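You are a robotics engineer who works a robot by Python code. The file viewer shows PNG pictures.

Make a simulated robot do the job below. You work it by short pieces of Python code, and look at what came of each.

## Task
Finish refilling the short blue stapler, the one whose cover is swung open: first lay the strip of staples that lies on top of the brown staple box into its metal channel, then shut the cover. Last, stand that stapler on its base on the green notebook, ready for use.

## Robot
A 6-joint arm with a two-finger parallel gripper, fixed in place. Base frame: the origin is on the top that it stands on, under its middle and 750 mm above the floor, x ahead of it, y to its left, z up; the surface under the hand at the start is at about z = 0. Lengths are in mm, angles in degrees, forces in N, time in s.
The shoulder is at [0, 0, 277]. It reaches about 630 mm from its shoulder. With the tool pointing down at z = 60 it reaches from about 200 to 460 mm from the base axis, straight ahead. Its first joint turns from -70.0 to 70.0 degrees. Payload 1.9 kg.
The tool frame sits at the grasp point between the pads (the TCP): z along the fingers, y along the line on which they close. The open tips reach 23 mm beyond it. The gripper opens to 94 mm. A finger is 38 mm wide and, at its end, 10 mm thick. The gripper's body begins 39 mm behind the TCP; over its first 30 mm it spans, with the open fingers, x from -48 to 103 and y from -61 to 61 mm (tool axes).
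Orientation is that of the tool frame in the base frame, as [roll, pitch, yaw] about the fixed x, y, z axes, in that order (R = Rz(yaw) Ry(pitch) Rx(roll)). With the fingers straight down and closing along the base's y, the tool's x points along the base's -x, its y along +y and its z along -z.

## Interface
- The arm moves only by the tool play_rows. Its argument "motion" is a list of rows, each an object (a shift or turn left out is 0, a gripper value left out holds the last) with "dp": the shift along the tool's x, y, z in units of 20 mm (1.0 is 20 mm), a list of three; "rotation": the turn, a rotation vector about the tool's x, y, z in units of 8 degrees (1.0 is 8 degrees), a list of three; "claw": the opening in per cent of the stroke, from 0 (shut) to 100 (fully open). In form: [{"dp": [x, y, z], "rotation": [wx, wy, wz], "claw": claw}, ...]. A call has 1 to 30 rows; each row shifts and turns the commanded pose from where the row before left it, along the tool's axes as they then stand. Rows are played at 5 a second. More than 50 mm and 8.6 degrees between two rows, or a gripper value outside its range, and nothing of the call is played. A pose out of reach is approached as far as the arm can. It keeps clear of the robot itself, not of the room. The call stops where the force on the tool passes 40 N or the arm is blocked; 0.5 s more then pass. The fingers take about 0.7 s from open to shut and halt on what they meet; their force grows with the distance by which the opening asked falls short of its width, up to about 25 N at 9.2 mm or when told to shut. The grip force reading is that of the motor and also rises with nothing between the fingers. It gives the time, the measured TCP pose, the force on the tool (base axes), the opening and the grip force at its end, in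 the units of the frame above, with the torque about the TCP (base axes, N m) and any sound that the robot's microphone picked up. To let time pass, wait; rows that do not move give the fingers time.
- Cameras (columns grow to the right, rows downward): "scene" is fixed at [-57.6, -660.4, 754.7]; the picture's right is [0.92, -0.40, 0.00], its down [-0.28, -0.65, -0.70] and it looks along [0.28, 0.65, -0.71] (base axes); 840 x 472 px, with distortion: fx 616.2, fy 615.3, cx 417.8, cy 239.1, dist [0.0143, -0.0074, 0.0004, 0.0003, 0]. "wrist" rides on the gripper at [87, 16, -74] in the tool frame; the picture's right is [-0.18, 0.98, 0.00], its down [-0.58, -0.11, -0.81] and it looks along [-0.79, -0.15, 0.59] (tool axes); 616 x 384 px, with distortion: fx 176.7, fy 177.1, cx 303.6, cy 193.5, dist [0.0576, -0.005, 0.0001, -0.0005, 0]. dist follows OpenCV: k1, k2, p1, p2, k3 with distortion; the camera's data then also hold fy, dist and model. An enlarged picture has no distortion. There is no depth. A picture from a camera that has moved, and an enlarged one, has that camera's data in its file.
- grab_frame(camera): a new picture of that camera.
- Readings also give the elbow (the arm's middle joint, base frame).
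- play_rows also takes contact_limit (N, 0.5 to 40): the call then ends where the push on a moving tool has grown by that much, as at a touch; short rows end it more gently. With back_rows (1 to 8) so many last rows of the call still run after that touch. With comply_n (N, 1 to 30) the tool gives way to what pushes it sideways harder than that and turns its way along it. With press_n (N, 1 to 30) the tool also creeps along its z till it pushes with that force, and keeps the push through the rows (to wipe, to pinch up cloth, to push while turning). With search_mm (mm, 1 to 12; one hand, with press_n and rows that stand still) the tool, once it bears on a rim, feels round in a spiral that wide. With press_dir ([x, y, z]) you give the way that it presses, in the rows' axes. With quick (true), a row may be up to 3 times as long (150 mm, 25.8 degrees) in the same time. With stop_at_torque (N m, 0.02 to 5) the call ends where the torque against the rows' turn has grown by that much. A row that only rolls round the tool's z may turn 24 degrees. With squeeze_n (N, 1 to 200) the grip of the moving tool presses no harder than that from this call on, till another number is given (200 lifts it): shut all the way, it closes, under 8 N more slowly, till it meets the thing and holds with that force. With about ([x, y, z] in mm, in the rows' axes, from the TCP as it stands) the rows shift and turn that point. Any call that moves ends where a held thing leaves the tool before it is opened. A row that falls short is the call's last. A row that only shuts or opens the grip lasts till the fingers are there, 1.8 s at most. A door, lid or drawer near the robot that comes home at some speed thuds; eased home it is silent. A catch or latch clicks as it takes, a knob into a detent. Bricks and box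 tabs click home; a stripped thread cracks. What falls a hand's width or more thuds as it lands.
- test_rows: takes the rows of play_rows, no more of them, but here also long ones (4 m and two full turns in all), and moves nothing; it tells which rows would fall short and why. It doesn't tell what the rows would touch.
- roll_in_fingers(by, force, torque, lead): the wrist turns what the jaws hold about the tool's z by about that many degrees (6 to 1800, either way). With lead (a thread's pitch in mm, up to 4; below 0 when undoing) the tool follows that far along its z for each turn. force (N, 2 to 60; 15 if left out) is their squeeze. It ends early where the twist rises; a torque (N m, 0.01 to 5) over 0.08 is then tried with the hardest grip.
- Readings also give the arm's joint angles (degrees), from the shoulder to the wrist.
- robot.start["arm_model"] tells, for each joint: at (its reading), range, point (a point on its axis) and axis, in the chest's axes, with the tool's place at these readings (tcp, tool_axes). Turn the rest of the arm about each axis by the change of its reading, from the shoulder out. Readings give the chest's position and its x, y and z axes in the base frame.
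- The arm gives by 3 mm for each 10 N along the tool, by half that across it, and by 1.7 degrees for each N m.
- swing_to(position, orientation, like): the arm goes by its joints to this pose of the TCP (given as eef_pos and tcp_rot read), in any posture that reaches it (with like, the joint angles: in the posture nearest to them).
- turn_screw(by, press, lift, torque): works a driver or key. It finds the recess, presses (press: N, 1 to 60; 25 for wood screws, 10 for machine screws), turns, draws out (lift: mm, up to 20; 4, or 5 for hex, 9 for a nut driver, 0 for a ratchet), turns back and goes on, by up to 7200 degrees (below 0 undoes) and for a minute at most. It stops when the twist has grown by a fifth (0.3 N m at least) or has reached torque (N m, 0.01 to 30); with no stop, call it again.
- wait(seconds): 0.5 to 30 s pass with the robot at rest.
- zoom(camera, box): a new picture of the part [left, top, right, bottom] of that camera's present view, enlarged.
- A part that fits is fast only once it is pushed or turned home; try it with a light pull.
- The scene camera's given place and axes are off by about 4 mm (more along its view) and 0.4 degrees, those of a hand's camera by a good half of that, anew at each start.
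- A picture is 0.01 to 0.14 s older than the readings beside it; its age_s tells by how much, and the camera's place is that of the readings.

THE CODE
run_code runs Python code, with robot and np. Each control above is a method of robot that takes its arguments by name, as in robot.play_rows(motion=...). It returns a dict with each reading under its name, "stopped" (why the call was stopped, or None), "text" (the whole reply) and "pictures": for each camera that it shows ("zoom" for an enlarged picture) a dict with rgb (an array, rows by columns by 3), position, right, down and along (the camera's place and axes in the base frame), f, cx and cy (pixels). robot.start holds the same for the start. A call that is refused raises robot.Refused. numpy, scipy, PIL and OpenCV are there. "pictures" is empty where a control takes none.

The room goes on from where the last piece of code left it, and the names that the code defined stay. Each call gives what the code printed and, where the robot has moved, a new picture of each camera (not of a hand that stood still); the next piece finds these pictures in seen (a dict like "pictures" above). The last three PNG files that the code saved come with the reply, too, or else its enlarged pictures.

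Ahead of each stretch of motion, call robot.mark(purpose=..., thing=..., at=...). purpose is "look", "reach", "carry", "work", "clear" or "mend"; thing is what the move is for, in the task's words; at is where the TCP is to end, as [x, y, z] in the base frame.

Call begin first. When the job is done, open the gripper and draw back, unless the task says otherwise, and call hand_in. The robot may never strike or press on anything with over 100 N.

Request:
begin()

```text
The code runs in /workdir/runs/start0.
clock: 0.0
eef_pos: [360.6, 6.4, 251.9]
tcp_rot: [179.8, 0.1, 180.0]
force: [0.2, -0.2, -0.3]
torque: [0.01, -0.03, -0.02]
gripper_width: 93.7
grip_force: 0.1
joint angles: [-0.9, 34.3, 0.0, 79.1, -22.2, 78.6, -21.4]
elbow: [162.6, 3.7, 476.1]
chest position: [0.6, 0.0, 277.0]
chest axes: [[1.0, -0.0004, 0.0], [0.0004, 1.0, 0.0], [0.0, 0.0, 1.0]]
at 0 s; pictures: scene, wrist
```

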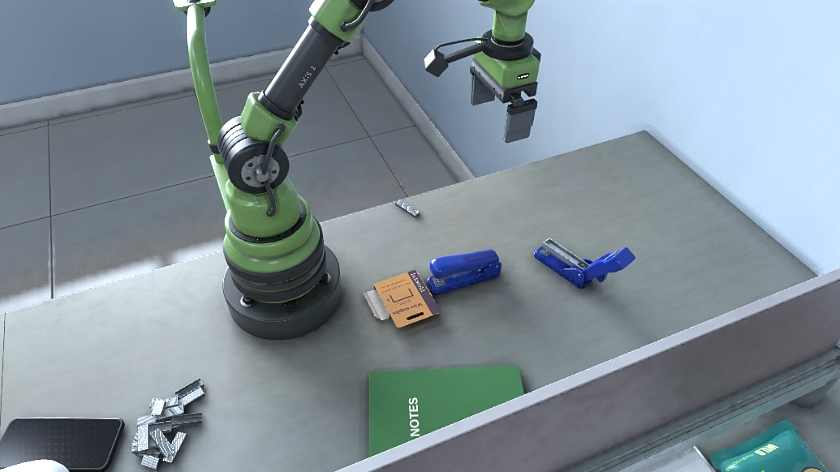

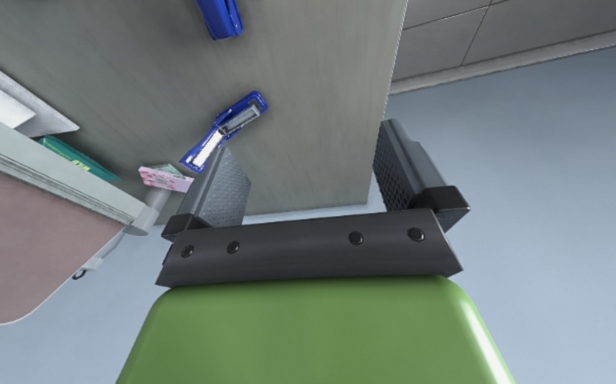

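```python
print(robot.start.keys())
for k,v in robot.start.items():
    if k!='pictures': print(k,v)
for c,p in robot.start['pictures'].items():
    print(c,{k:v for k,v in p.items() if k!='rgb'})
z1=robot.zoom(camera='scene',box=[510,215,650,305])
z2=robot.zoom(camera='scene',box=[350,250,490,340])
z3=robot.zoom(camera='wrist',box=[165,75,285,180])
print({k:v for k,v in z1['pictures']['zoom'].items() if k!='rgb'}, z1['pictures']['zoom']['rgb'].shape)
```

```text
dict_keys(['stopped', 'text', 'clock', 'eef_pos', 'tcp_rot', 'force', 'torque', 'gripper_width', 'grip_force', 'joint angles', 'elbow', 'chest position', 'chest axes', 'pictures', 'arm_model'])
stopped None
text clock: 0.0
eef_pos: [360.6, 6.4, 251.9]
tcp_rot: [179.8, 0.1, 180.0]
force: [0.2, -0.2, -0.3]
torque: [0.01, -0.03, -0.02]
gripper_width: 93.7
grip_force: 0.1
joint angles: [-0.9, 34.3, 0.0, 79.1, -22.2, 78.6, -21.4]
elbow: [162.6, 3.7, 476.1]
chest position: [0.6, 0.0, 277.0]
chest axes: [[1.0, -0.0004, 0.0], [0.0004, 1.0, 0.0], [0.0, 0.0, 1.0]]
clock 0.0
eef_pos [360.6, 6.4, 251.9]
tcp_rot [179.8, 0.1, 180.0]
force [0.2, -0.2, -0.3]
torque [0.01, -0.03, -0.02]
gripper_width 93.7
grip_force 0.1
joint angles [-0.9, 34.3, 0.0, 79.1, -22.2, 78.6, -21.4]
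elbow [162.6, 3.7, 476.1]
chest position [0.6, 0.0, 277.0]
chest axes [[1.0, -0.0004, 0.0], [0.0004, 1.0, 0.0], [0.0, 0.0, 1.0]]
arm_model {'at': [-0.85, 34.25, 0.0, 79.15, -22.18, 78.59, -21.42], 'range': [[-68.0, 68.0], [-84.0, 118.0], [0.0, 0.0], [2.0, 147.0], [-164.0, 164.0], [-164.0, 164.0], [-172.0, 172.0]], 'point': [[0.0, 0.0, -107.0], [0.0, 0.0, 0.0], [43.5, 0.6, 63.9], [165.1, 2.5, 199.2], [234.2, 3.5, 195.8], [360.5, 5.4, 141.2], [360.6, 5.5, 81.2]], 'axis': [[0.0, 0.0, -1.0], [-0.0149, 0.9999, 0.0], [0.0, 0.0, 0.0], [-0.0149, 0.9999, 0.0], [0.9177, 0.0137, -0.3972], [0.3172, 0.8066, -0.4987], [0.0014, 0.0012, -1.0]], 'slides': [False, False, False, False, False, False, False], 'tcp': [360.7, 5.6, -25.8], 'tool_axes': [[-1.0, 0.0003, -0.0014], [0.0003, 1.0, 0.0012], [0.0014, 0.0012, -1.0]]}
scene {'position': array([ -57.6, -660.4,  754.7]), 'right': array([ 0.9186, -0.3952,  0.    ]), 'down': array([-0.2814, -0.6541, -0.7021]), 'along': array([ 0.2775,  0.645 , -0.712 ]), 'f': 616.2, 'cx': 417.8, 'cy': 239.1, 'fy': 615.3, 'dist': array([ 0.0143, -0.0074,  0.0004,  0.0003,  0.    ]), 'model': 'radial', 'age_s': 0.105}
wrist {'position': array([273.2,  22.6, 324. ]), 'right': array([0.186 , 0.9826, 0.0021]), 'down': array([ 0.5803, -0.1115,  0.8068]), 'along': array([ 0.793 , -0.1489, -0.5909]), 'f': 176.7, 'cx': 303.6, 'cy': 193.5, 'fy': 177.1, 'dist': array([ 0.0576, -0.005 ,  0.0001, -0.0005,  0.    ]), 'model': 'radial', 'age_s': 0.028}
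{'position': array([ -57.6, -660.4,  754.7]), 'right': array([ 0.9186, -0.3952,  0.    ]), 'down': array([-0.2814, -0.6541, -0.7021]), 'along': array([ 0.2775,  0.645 , -0.712 ]), 'f': 3246.1, 'cx': -433.0, 'cy': 127.2, 'age_s': 0.105} (475, 840, 3)
at 0 s; pictures: 002_zoom.png, 003_zoom.png, 004_zoom.png
```

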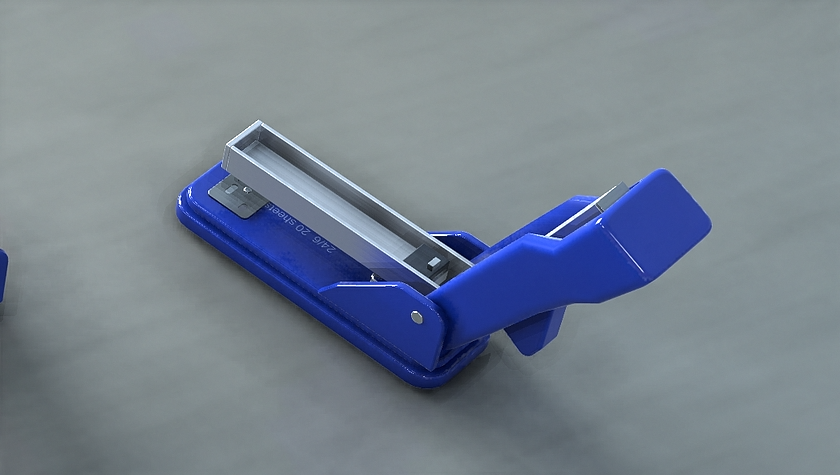

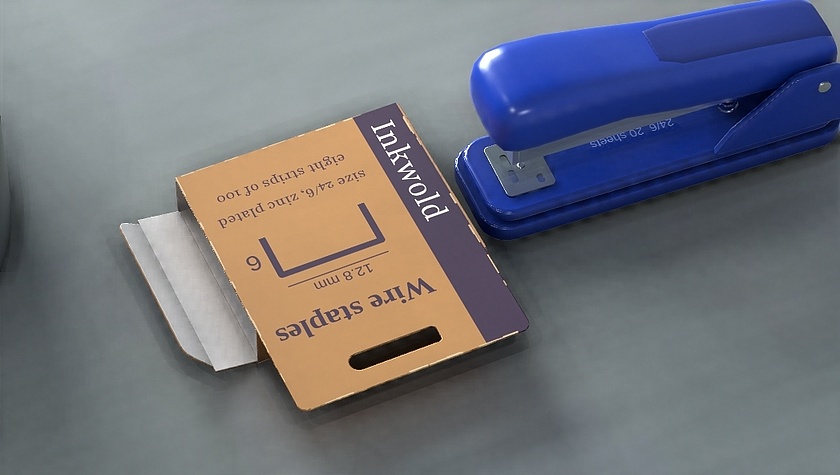

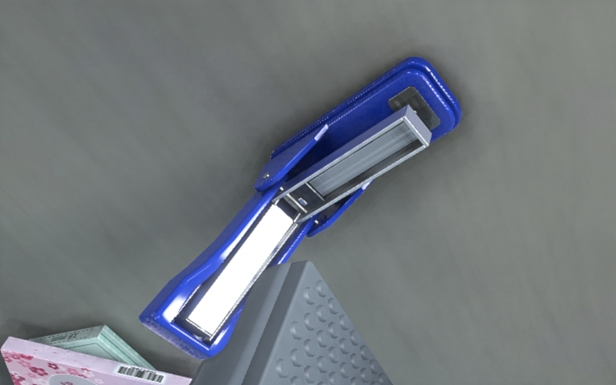

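```python
z1=robot.zoom(camera='scene',box=[370,180,450,235])
z2=robot.zoom(camera='scene',box=[100,365,260,472])
z3=robot.zoom(camera='scene',box=[560,330,840,472])
```

```text
at 0 s; pictures: 005_zoom.png, 006_zoom.png, 007_zoom.png
```

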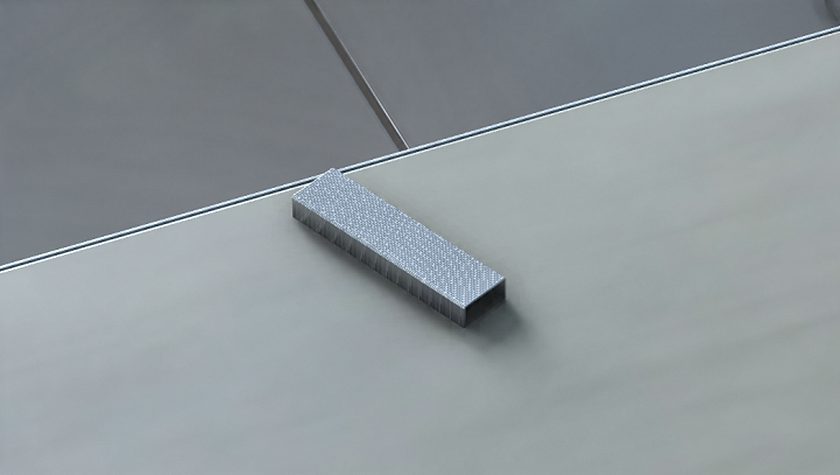

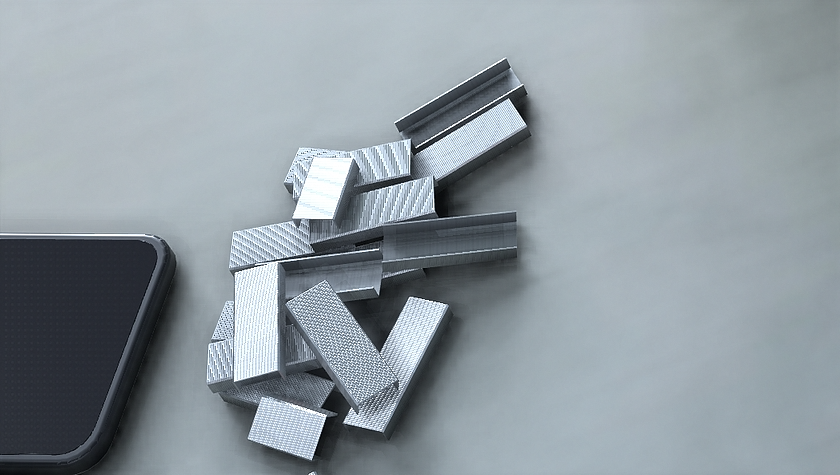

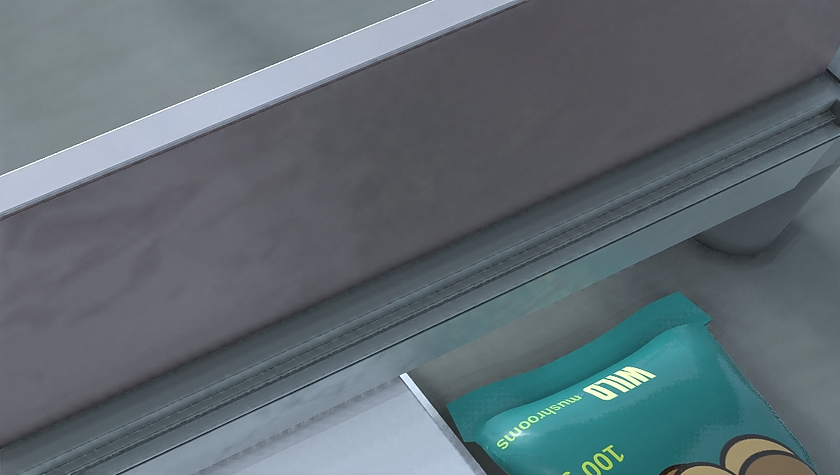

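```python
z1=robot.zoom(camera='wrist',box=[0,40,220,260])
z2=robot.zoom(camera='wrist',box=[100,0,420,120])
z3=robot.zoom(camera='scene',box=[300,330,580,472])
```

```text
at 0 s; pictures: 008_zoom.png, 009_zoom.png, 010_zoom.png
```

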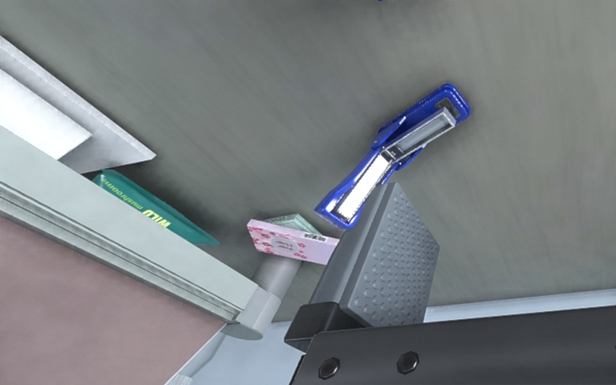

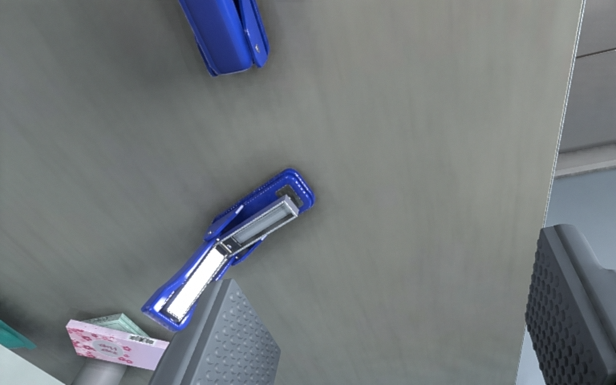

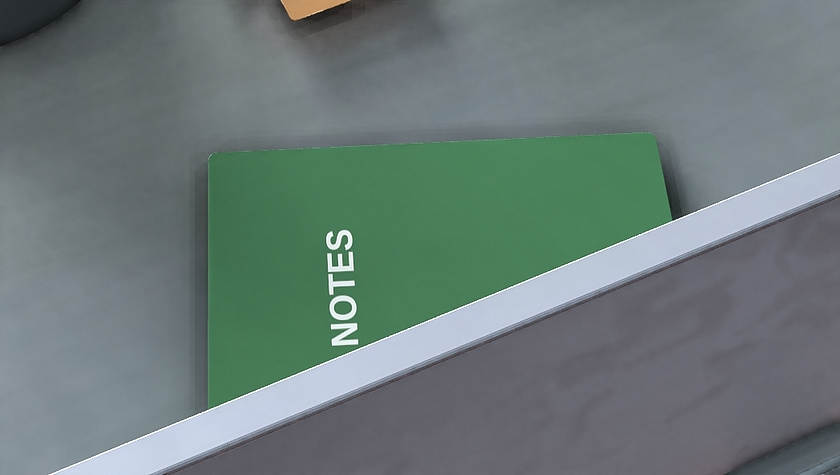

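```python
import cv2
from scipy.spatial.transform import Rotation as Rot
def ray(p,u,v):
    if 'dist' in p and p.get('dist') is not None:
        K=np.array([[p['f'],0,p['cx']],[0,p.get('fy',p['f']),p['cy']],[0,0,1]])
        x,y=cv2.undistortPointsIter(np.array([[[u,v]]],float),K,np.array(p['dist']),None,None,(3,100,1e-9))[0,0]
    else:
        x=(u-p['cx'])/p['f'];y=(v-p['cy'])/p.get('fy',p['f'])
    d=np.array(p['along'])+x*np.array(p['right'])+y*np.array(p['down'])
    return np.array(p['position'],float),d/np.linalg.norm(d)
def onz(p,u,v,z=0):
    o,d=ray(p,u,v);return o+d*(z-o[2])/d[2]
def proj(p,X):
    X=np.array(X,float)-np.array(p['position']);c=np.array([X@p['right'],X@p['down'],X@p['along']])
    if p.get('dist') is not None:
        K=np.array([[p['f'],0,p['cx']],[0,p.get('fy',p['f']),p['cy']],[0,0,1]])
        return cv2.projectPoints(c.reshape(1,3),np.zeros(3),np.zeros(3),K,np.array(p['dist']))[0].ravel()
    return np.array([p['cx']+p['f']*c[0]/c[2],p['cy']+p['f']*c[1]/c[2]])
def tri(*obs):
    A=np.zeros((3,3));b=np.zeros(3);rs=[]
    for p,u,v in obs:
        o,d=ray(p,u,v);M=np.eye(3)-np.outer(d,d);A+=M;b+=M@o;rs.append((o,M))
    X=np.linalg.solve(A,b)
    return X,[round(float(np.linalg.norm(M@(X-o))),2) for o,M in rs]
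np.set_printoptions(precision=1,suppress=True)
S=robot.start['pictures']['scene'];W0=robot.start['pictures']['wrist']
for n,(u,v,z) in dict(strip=(407,208,3),box=(402,298,15),shut=(465,272,20),open=(560,262,10),nb1=(370,372,8),nb2=(519,366,8),heap=(170,425,0),corner=(645,130,0),edgeL=(0,312,0),edgeR=(815,275,0),div1=(335,472,0),div2=(840,270,0)).items():
    print(n,onz(S,u,v,z))
for n,(u,v,z) in dict(pink=(165,178,10),green=(75,155,10),paper=(78,128,0),post=(155,205,0),tl=(0,0,0),t=(300,0,0),tr=(405,0,0),open=(245,108,10)).items():
    print(n,onz(W0,u,v,z))
from PIL import Image
Image.fromarray(S['rgb']).resize((1680,944),Image.LANCZOS).save('s.png')
Image.fromarray(W0['rgb']).resize((1540,960),Image.LANCZOS).save('w.png')
```

```text
strip [248.7 100.7   3. ]
box [157.9 -97.9  15. ]
shut [268.6 -92.1  20. ]
open [ 425.5 -126.1   10. ]
nb1 [  68.3 -198.2    8. ]
nb2 [ 265.1 -272.1    8. ]
heap [-201.1 -164.7   -0. ]
corner [796.5 129.8   0. ]
edgeL [-414.3  132.4    0. ]
edgeR [ 795.  -305.7    0. ]
div1 [ -20.5 -312.     0. ]
div2 [ 841.  -313.6    0. ]
pink [ 559.5 -398.1   10. ]
green [ 460.8 -520.    10. ]
paper [ 412.2 -451.8    0. ]
post [ 678.7 -546.7    0. ]
tl [ 262.  -338.4    0. ]
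t [316.1  10.8   0. ]
tr [341.6 135.7   0. ]
open [ 420.7 -111.4   10. ]
at 0 s; pictures: s.png, w.png
```

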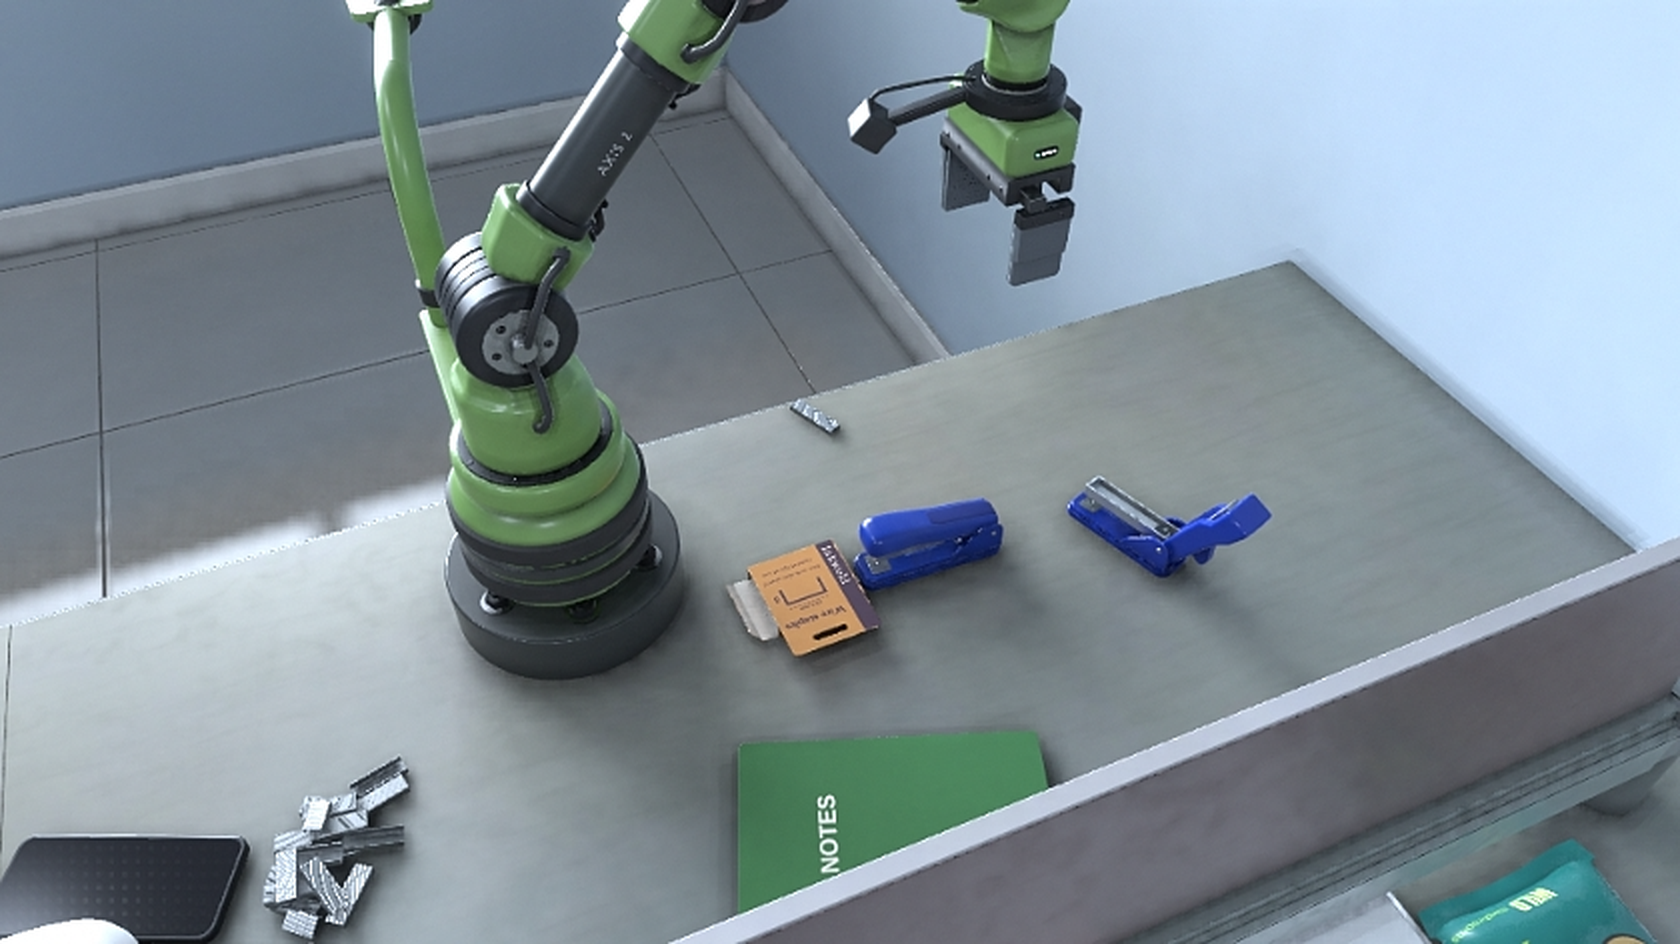

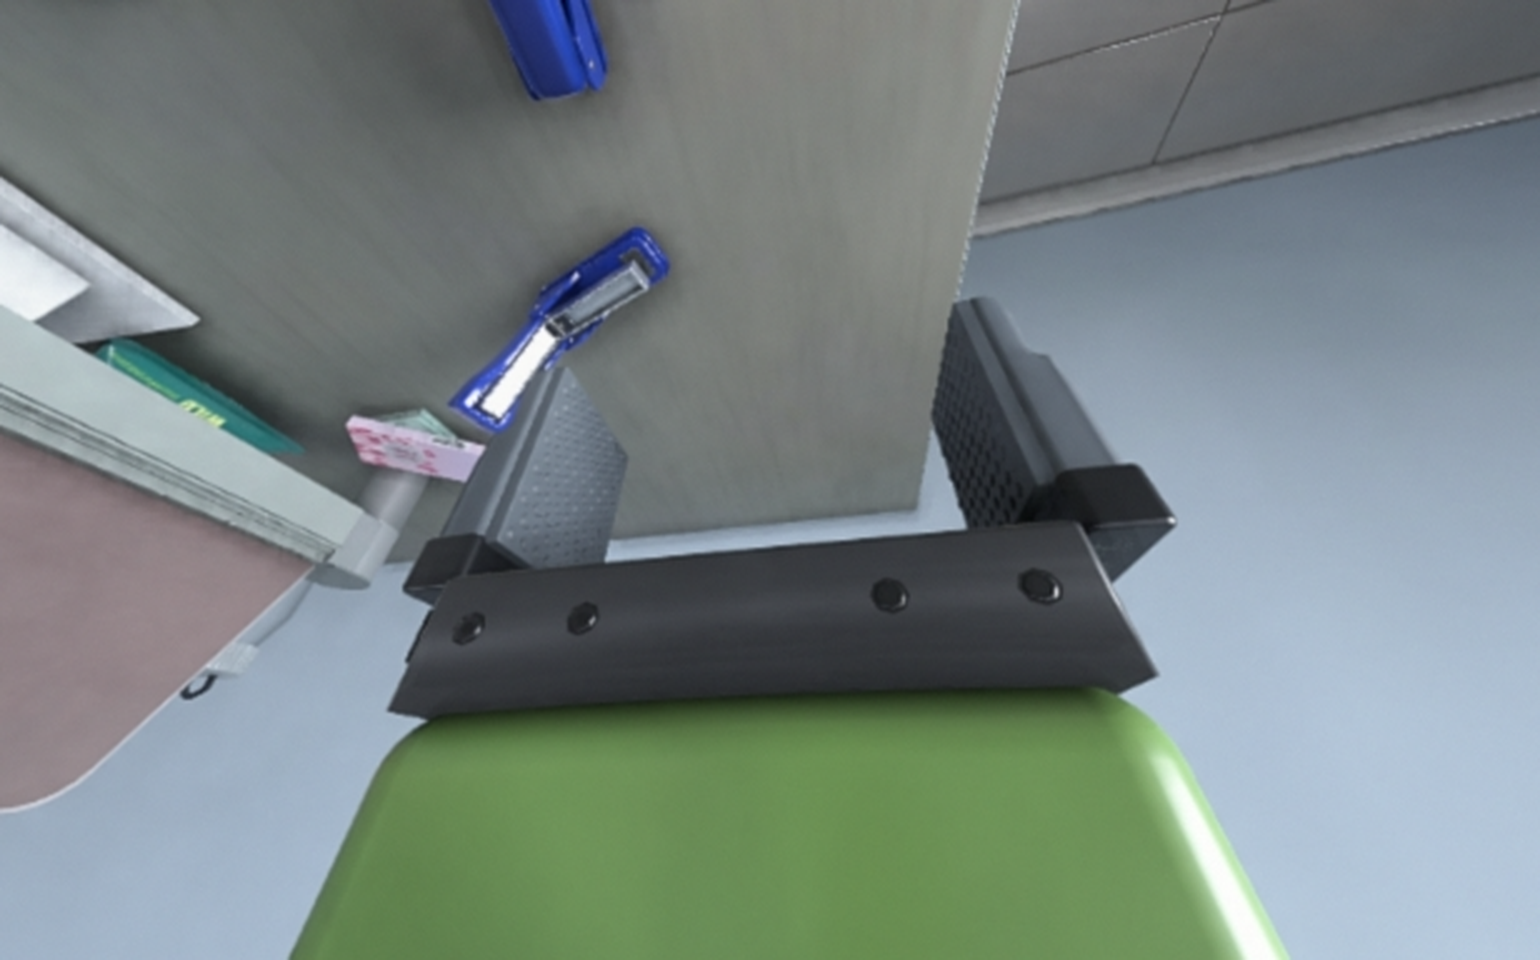

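```python
def projN(p,X):
    X=X-np.array(p['position']);c=np.stack([X@p['right'],X@p['down'],X@p['along']],-1)
    x=c[...,0]/c[...,2];y=c[...,1]/c[...,2]
    ok=c[...,2]>1
    if p.get('dist') is not None:
        k1,k2,p1,p2,k3=p['dist'];r2=x*x+y*y;ok&=r2<5.5
        s=1+k1*r2+k2*r2**2+k3*r2**3
        x,y=x*s+2*p1*x*y+p2*(r2+2*x*x),y*s+p1*(r2+2*y*y)+2*p2*x*y
    u=p['cx']+p['f']*x;v=p['cy']+p.get('fy',p['f'])*y
    u[~ok]=-10;v[~ok]=-10
    return u.astype(np.float32),v.astype(np.float32)
def top(p,x0,x1,y0,y1,z=0,s=1.0,grid=100):
    xs=np.arange(x0,x1,1/s);ys=np.arange(y1,y0,-1/s)
    X,Y=np.meshgrid(xs,ys);u,v=projN(p,np.stack([X,Y,np.full_like(X,z)],-1))
    im=cv2.remap(p['rgb'],u,v,cv2.INTER_CUBIC)
    if grid:
        for gx in range(int(np.ceil(x0/grid))*grid,int(x1),grid):
            cv2.line(im,(int((gx-x0)*s),0),(int((gx-x0)*s),im.shape[0]),(255,255,0),1);cv2.putText(im,str(gx),(int((gx-x0)*s)+2,12),0,0.4,(255,0,0),1)
        for gy in range(int(np.ceil(y0/grid))*grid,int(y1),grid):
            cv2.line(im,(0,int((y1-gy)*s)),(im.shape[1],int((y1-gy)*s)),(255,255,0),1);cv2.putText(im,str(gy),(2,int((y1-gy)*s)-2),0,0.4,(255,0,0),1)
    return im
Image.fromarray(top(S,-400,800,-650,250)).save('t1.png')
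Image.fromarray(top(W0,-400,800,-650,250)).save('t2.png')
z=robot.zoom(camera='scene',box=[360,262,450,335])
Image.fromarray(z['pictures']['zoom']['rgb']).save('t3.png')
```

```text
at 0 s; pictures: t1.png, t2.png, t3.png
```

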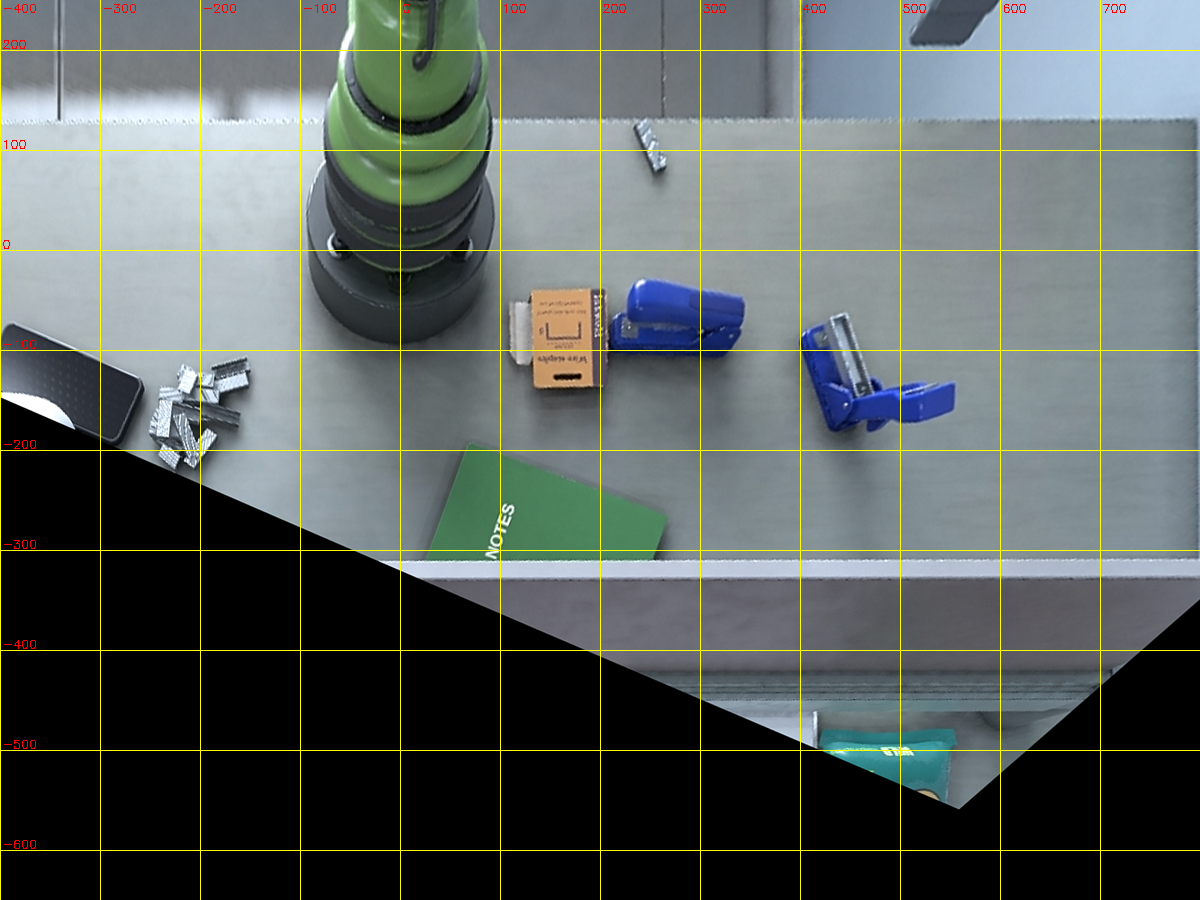

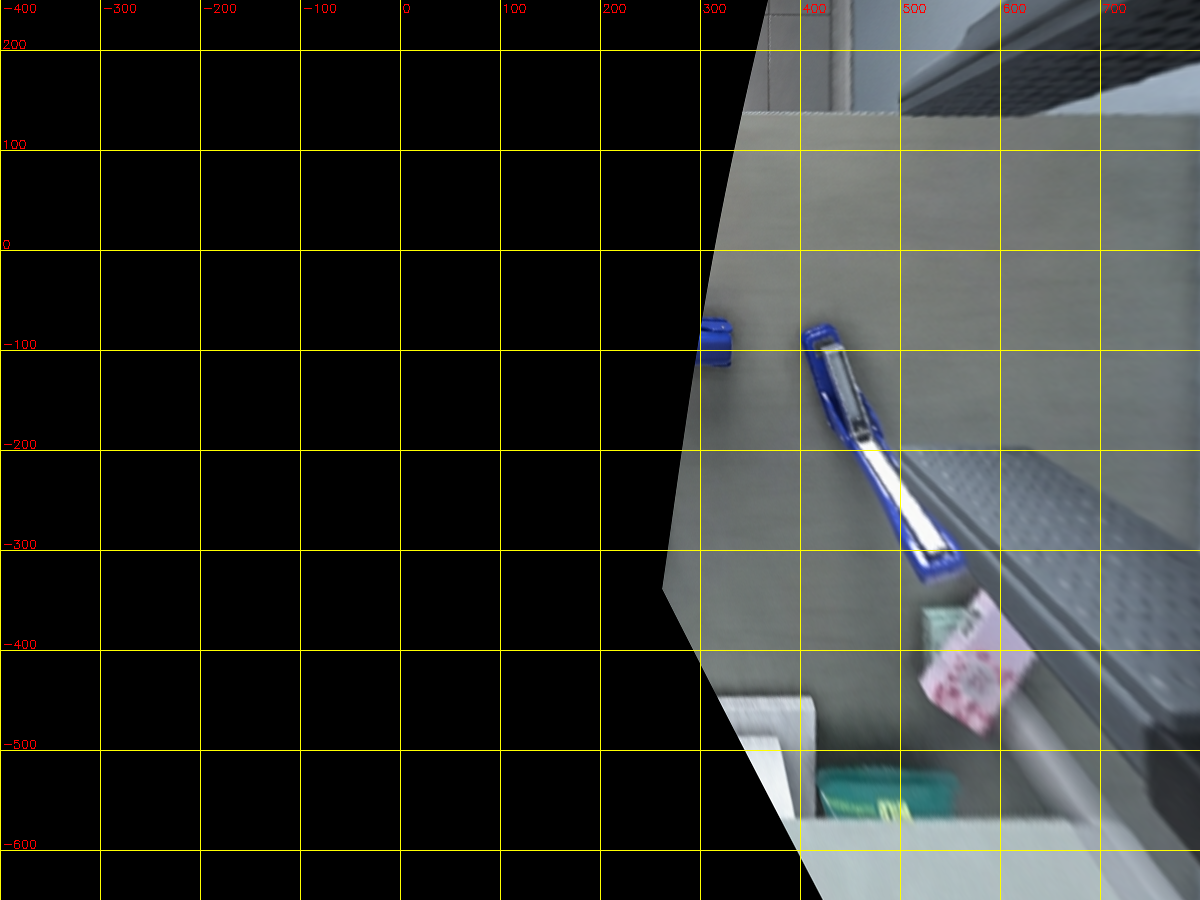

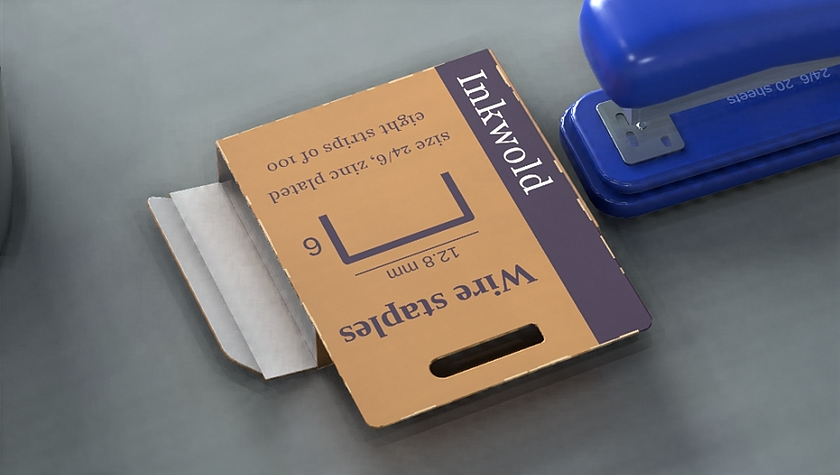

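```python
def zoom(cam,box):
    return robot.zoom(camera=cam,box=[int(b) for b in box])['pictures']['zoom']
def save(p,name,crop=None,s=1,pts=None,lines=None,ticks=True):
    im=p['rgb'] if isinstance(p,dict) else p
    x0,y0=0,0
    if crop: x0,y0,x1,y1=crop; im=im[y0:y1,x0:x1]
    im=cv2.resize(np.ascontiguousarray(im),None,fx=s,fy=s,interpolation=cv2.INTER_CUBIC)
    T=lambda q:(int(round(((q[0]-x0+0.5)*s-0.5)*16)),int(round(((q[1]-y0+0.5)*s-0.5)*16)))
    for q in (pts or []):
        cv2.circle(im,T(q),48,(255,0,0),1,cv2.LINE_AA,4)
    for l in (lines or []):
        col=l[2] if len(l)>2 else (255,255,0)
        cv2.line(im,T(l[0]),T(l[1]),col,1,cv2.LINE_AA,4)
    if ticks:
        st=20 if s>=3 else 50
        for gx in range((x0//st+1)*st,x0+int(im.shape[1]/s),st):
            X=int((gx-x0+0.5)*s);cv2.line(im,(X,0),(X,8),(255,255,0),1);cv2.putText(im,str(gx),(X-12,20),0,0.4,(255,255,0),1)
        for gy in range((y0//st+1)*st,y0+int(im.shape[0]/s),st):
            Y=int((gy-y0+0.5)*s);cv2.line(im,(0,Y),(8,Y),(255,255,0),1);cv2.putText(im,str(gy),(10,Y+4),0,0.4,(255,255,0),1)
    Image.fromarray(im).save(name)
SZ=zoom('scene',[525,228,645,296])
WZ=zoom('wrist',[172,82,276,176])
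SS=zoom('scene',[347,175,467,243])
save(SZ,'a.png',s=2);save(WZ,'b.png',s=2);save(SS,'c.png',crop=(300,150,560,320),s=4)
```

```text
at 0 s; pictures: a.png, b.png, c.png
```

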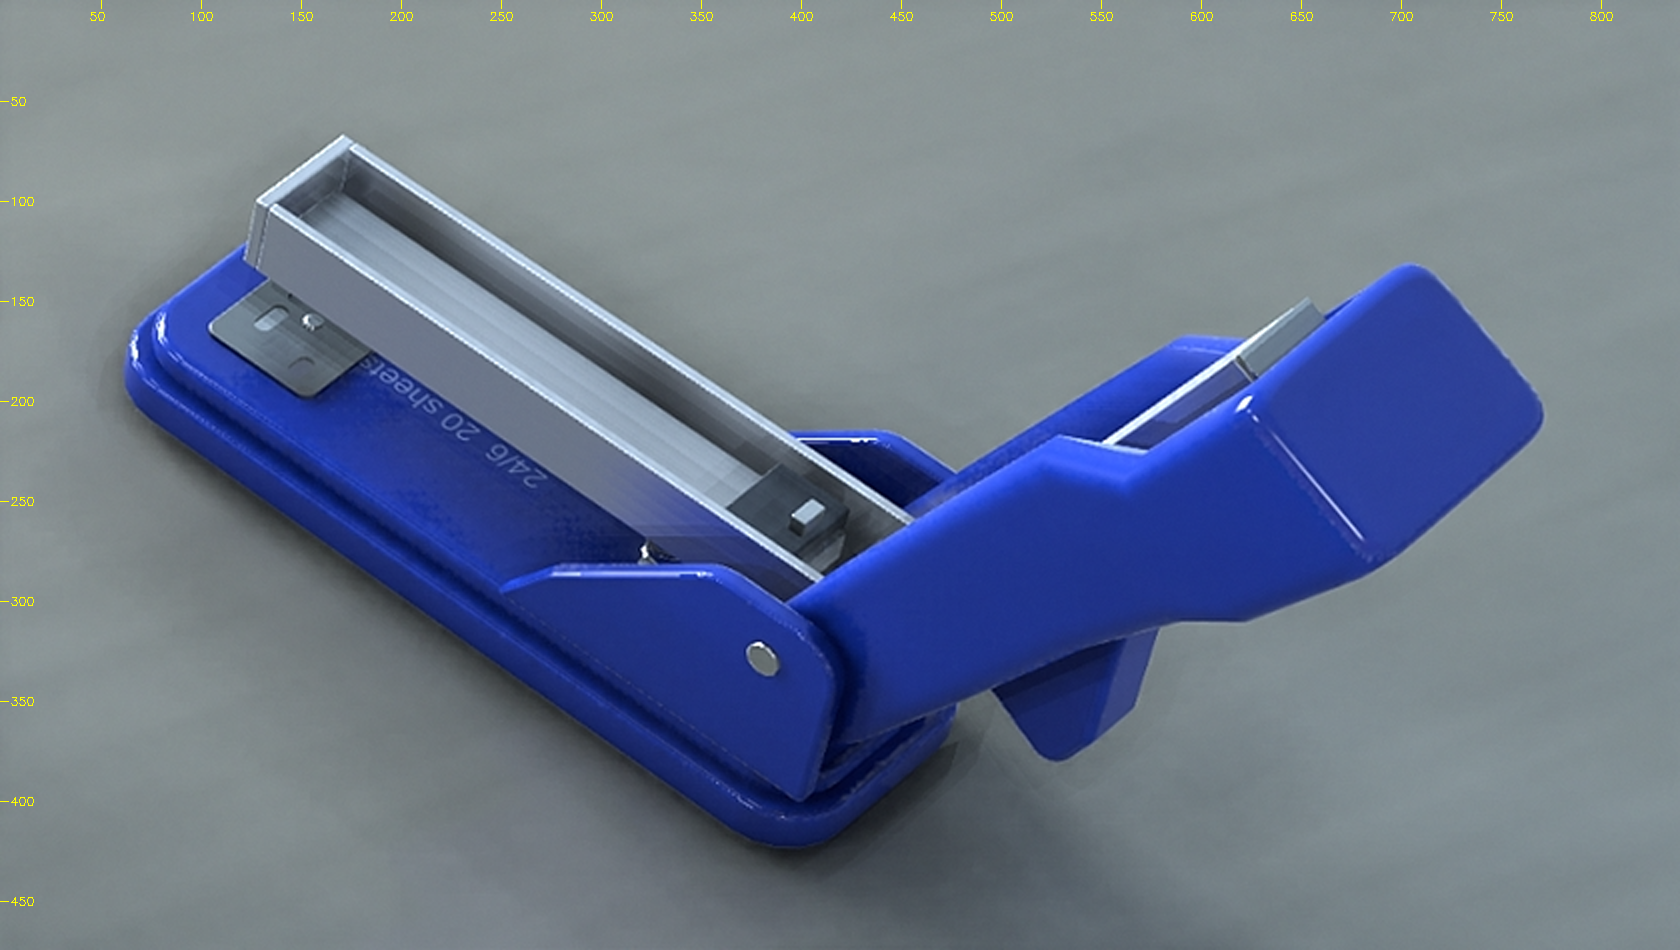

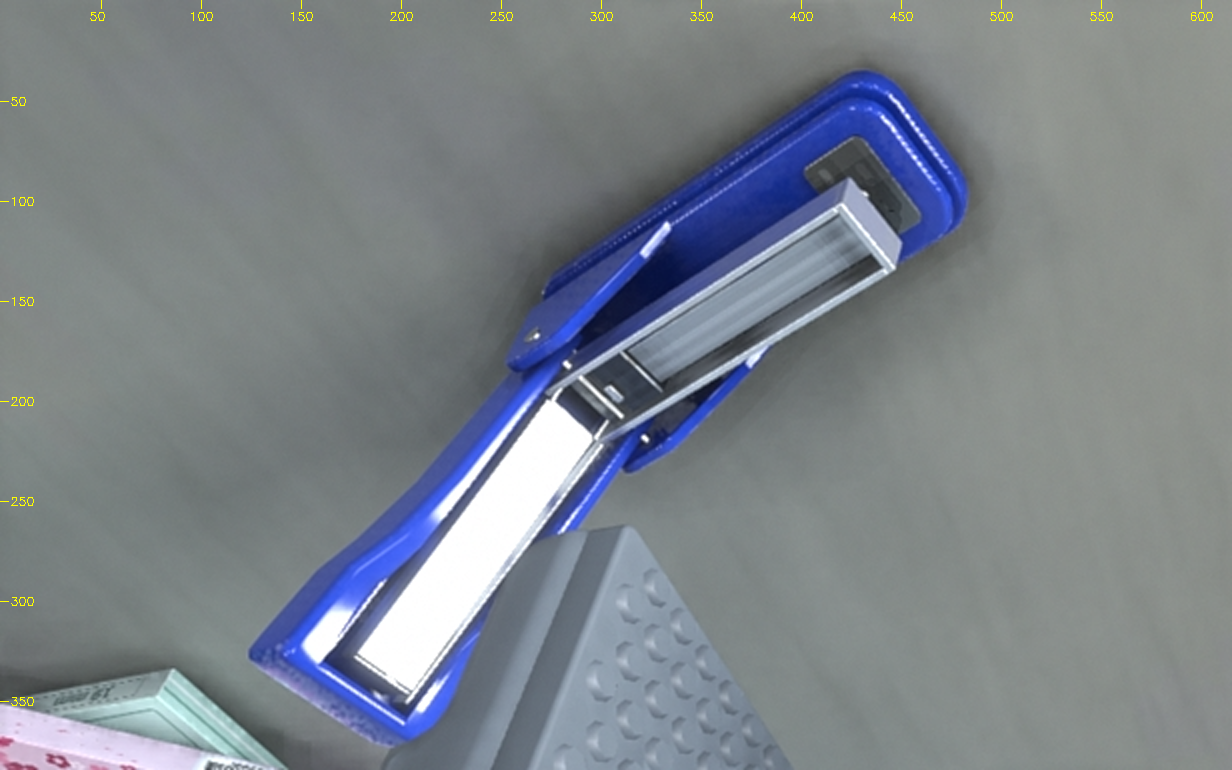

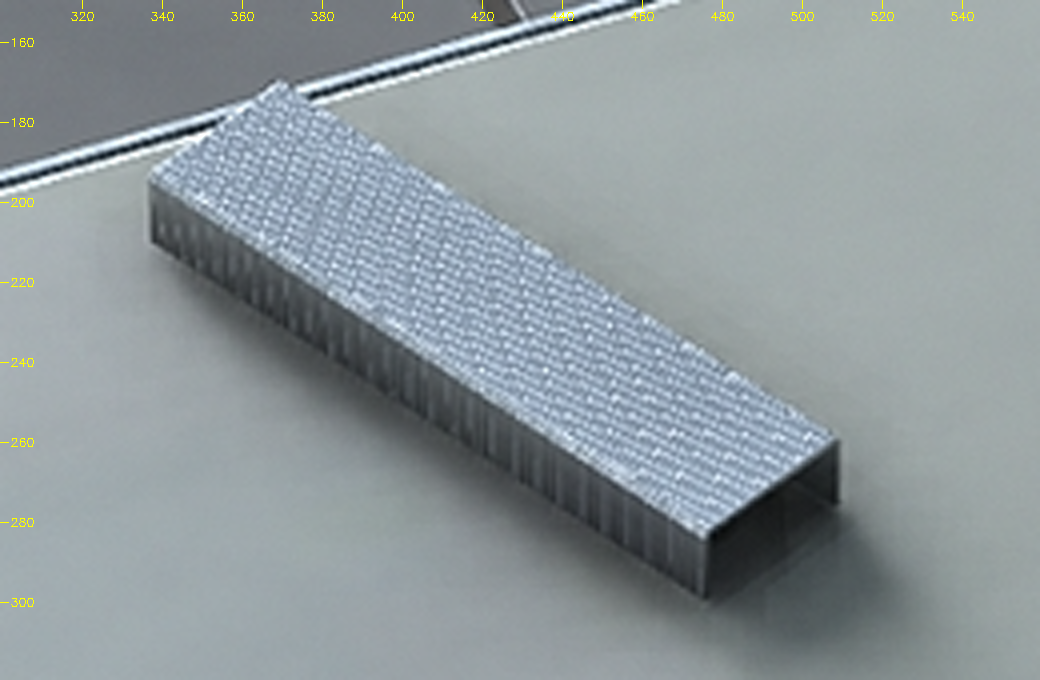

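```python
P={'frontTopA':((257,201),(839,205)),'frontTopB':((343,135),(895,266)),'frontBotA':((244,259),(849,177)),'pin':((762,658),(533,336)),
'nub':((808,512),(613,393)),'pushA':((727,508),(624,352)),'pushB':((782,463),(662,390)),'anvF':((207,327),(860,137)),'anvR':((310,400),(803,172)),
'cheektipA':((502,590),(668,224)),'covTopA':((1372,566),(250,655))}
for k,(a,b) in P.items():
    print(k,*tri((SZ,a[0]/2-.25,a[1]/2-.25),(WZ,b[0]/2-.25,b[1]/2-.25)))
c=[(149,179),(281,80),(838,439),(706,537)]
Q=np.array([onz(SS,300+(u+.5)/4-.5,150+(v+.5)/4-.5,6.3) for u,v in c]);print(Q,Q.mean(0))
print([round(np.linalg.norm(Q[i]-Q[(i+1)%4]),1) for i in range(4)], np.degrees(np.arctan2(*(Q[2]+Q[3]-Q[0]-Q[1])[1::-1])))
print([onz(SS,300+(u+.5)/4-.5,150+(v+.5)/4-.5,0) for u,v in [(151,243),(839,504),(707,601)]])
```

```text
frontTopA [412.  -91.3  29.2] [0.66, 0.66]
frontTopB [427.2 -85.4  28.6] [0.37, 0.37]
frontBotA [412.  -90.9  18.8] [0.44, 0.44]
pin [ 429.4 -172.3   24.7] [0.71, 0.71]
nub [ 443.  -159.3   30. ] [0.65, 0.65]
pushA [ 436.2 -153.3   27.2] [0.1, 0.1]
pushB [ 446.3 -149.8   27.1] [0.44, 0.44]
anvF [409.7 -89.5   6.7] [0.55, 0.55]
anvR [ 414.6 -104.7    6.6] [0.41, 0.41]
cheektipA [ 419.8 -139.1    6.2] [0.7, 0.7]
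covTopA [ 450.6 -231.    91.7] [1.29, 1.29]
[[232.8 118.6   6.3]
 [244.3 124.2   6.3]
 [264.1  78.2   6.3]
 [252.8  73.1   6.3]] [248.5  98.5   6.3]
[np.float64(12.8), np.float64(50.1), np.float64(12.4), np.float64(49.7)] -66.55700519934145
[array([233.1, 119.4,   0. ]), array([264.4,  78.7,   0. ]), array([253.1,  73.8,   0. ])]
at 0 s; pictures: none, as the robot has not moved
```

```python
from scipy.spatial.transform import Slerp
last=robot.start
def RR(rpy): return Rot.from_euler('xyz',rpy,degrees=True)
def cur(): return np.array(last['eef_pos'],float),RR(last['tcp_rot'])
def down(yaw): return RR([180,0,yaw])
def rows_from(poses,start=None):
    p,R=start or cur(); rows=[]
    for q in poses:
        P,Q=np.array(q[0],float),q[1]
        r={'dp':[float(x) for x in R.inv().apply(P-p)/20],'rotation':[float(x) for x in np.degrees((R.inv()*Q).as_rotvec())/8]}
        if len(q)>2 and q[2] is not None: r['claw']=float(q[2])
        rows.append(r);p,R=P,Q
    return rows
def ease(n):
    t=np.arange(1,n+1)/n
    return 0.35*t+0.65*(3*t**2-2*t**3)
def line(P,Q,claw=None,start=None,v=32,w=6.0,n=None,c0=None,lin=False):
    p,R=start or cur();P=np.array(P,float)
    d=np.linalg.norm(P-p);a=np.degrees((R.inv()*Q).magnitude())
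    n=n or max(1,int(np.ceil(max(d/v,a/w))))
    sl=Slerp([0,1],Rot.concatenate([R,Q]))
    if c0 is None: c0=last['gripper_width']/0.94
    ss=np.arange(1,n+1)/n if lin else ease(n)
    return [(p+(P-p)*s,sl(min(s,1)),None if claw is None else float(np.clip(c0+(claw-c0)*s,0,100))) for s in ss]
def show(r):
    print({k:r.get(k) for k in ['stopped','clock','eef_pos','tcp_rot','force','torque','gripper_width','grip_force','joint angles']})
    ex=[l for l in r['text'].split('\n') if not any(l.startswith(k) for k in ['clock','eef_pos','tcp_rot','force','torque','gripper_width','grip_force','joint angles','elbow','chest'])]
    if ex: print(ex)
def play(poses,start=None,**kw):
    global last,cmd
    r=robot.play_rows(motion=rows_from(poses,start),**kw);last=r;show(r)
    cmd=(np.array(poses[-1][0],float),poses[-1][1]) if r['stopped'] is None else cur()
    return r
def test(poses,start=None):
    r=robot.test_rows(motion=rows_from(poses,start));print(r['text'])
ps=line([252,92,245],down(113.4),claw=36)
test(ps+line([248.5,98.5,24],down(113.4),start=ps[-1][:2]))
print(len(ps))
```

```text
every row is in reach
12
at 0 s; pictures: scene, wrist
```

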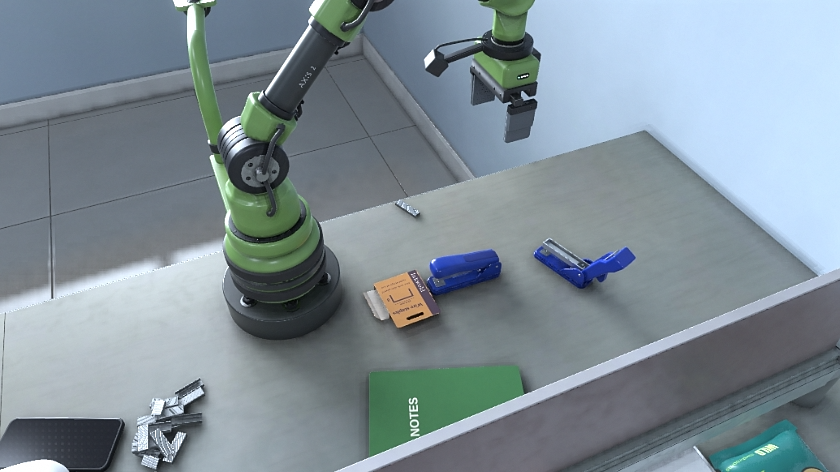

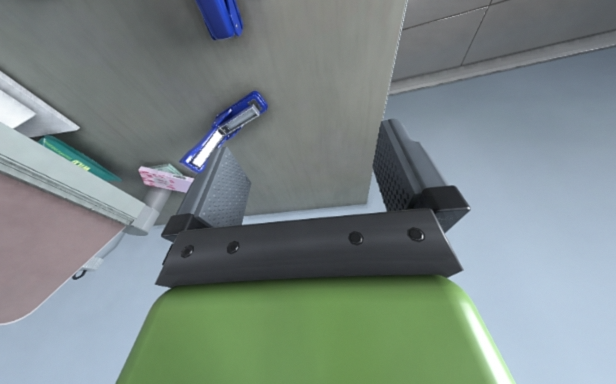

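```python
robot.mark(purpose='reach',thing='strip of staples',at=[256,88,245])
r=play(line([256,88,245],down(113.4),claw=36))
W1=robot.grab_frame(camera='wrist')['pictures']['wrist']
save(W1,'a.png',s=2.5)
Image.fromarray(top(W1,-400,800,-650,250)).save('t2.png')
```

```text
{'stopped': None, 'clock': 3.1, 'eef_pos': [257.8, 86.6, 241.9], 'tcp_rot': [-179.8, 0.4, 113.4], 'force': [0.4, 0.1, 0.2], 'torque': [-0.01, -0.02, 0.01], 'gripper_width': 34.2, 'grip_force': 0.0, 'joint angles': [-18.7, 16.9, 0.0, 111.4, -16.8, 60.6, 69.4]}
["joints allow a turn about the tool's z of: [100.0, -240.0]"]
at 3 s; pictures: scene, wrist, a.png, t2.png
```

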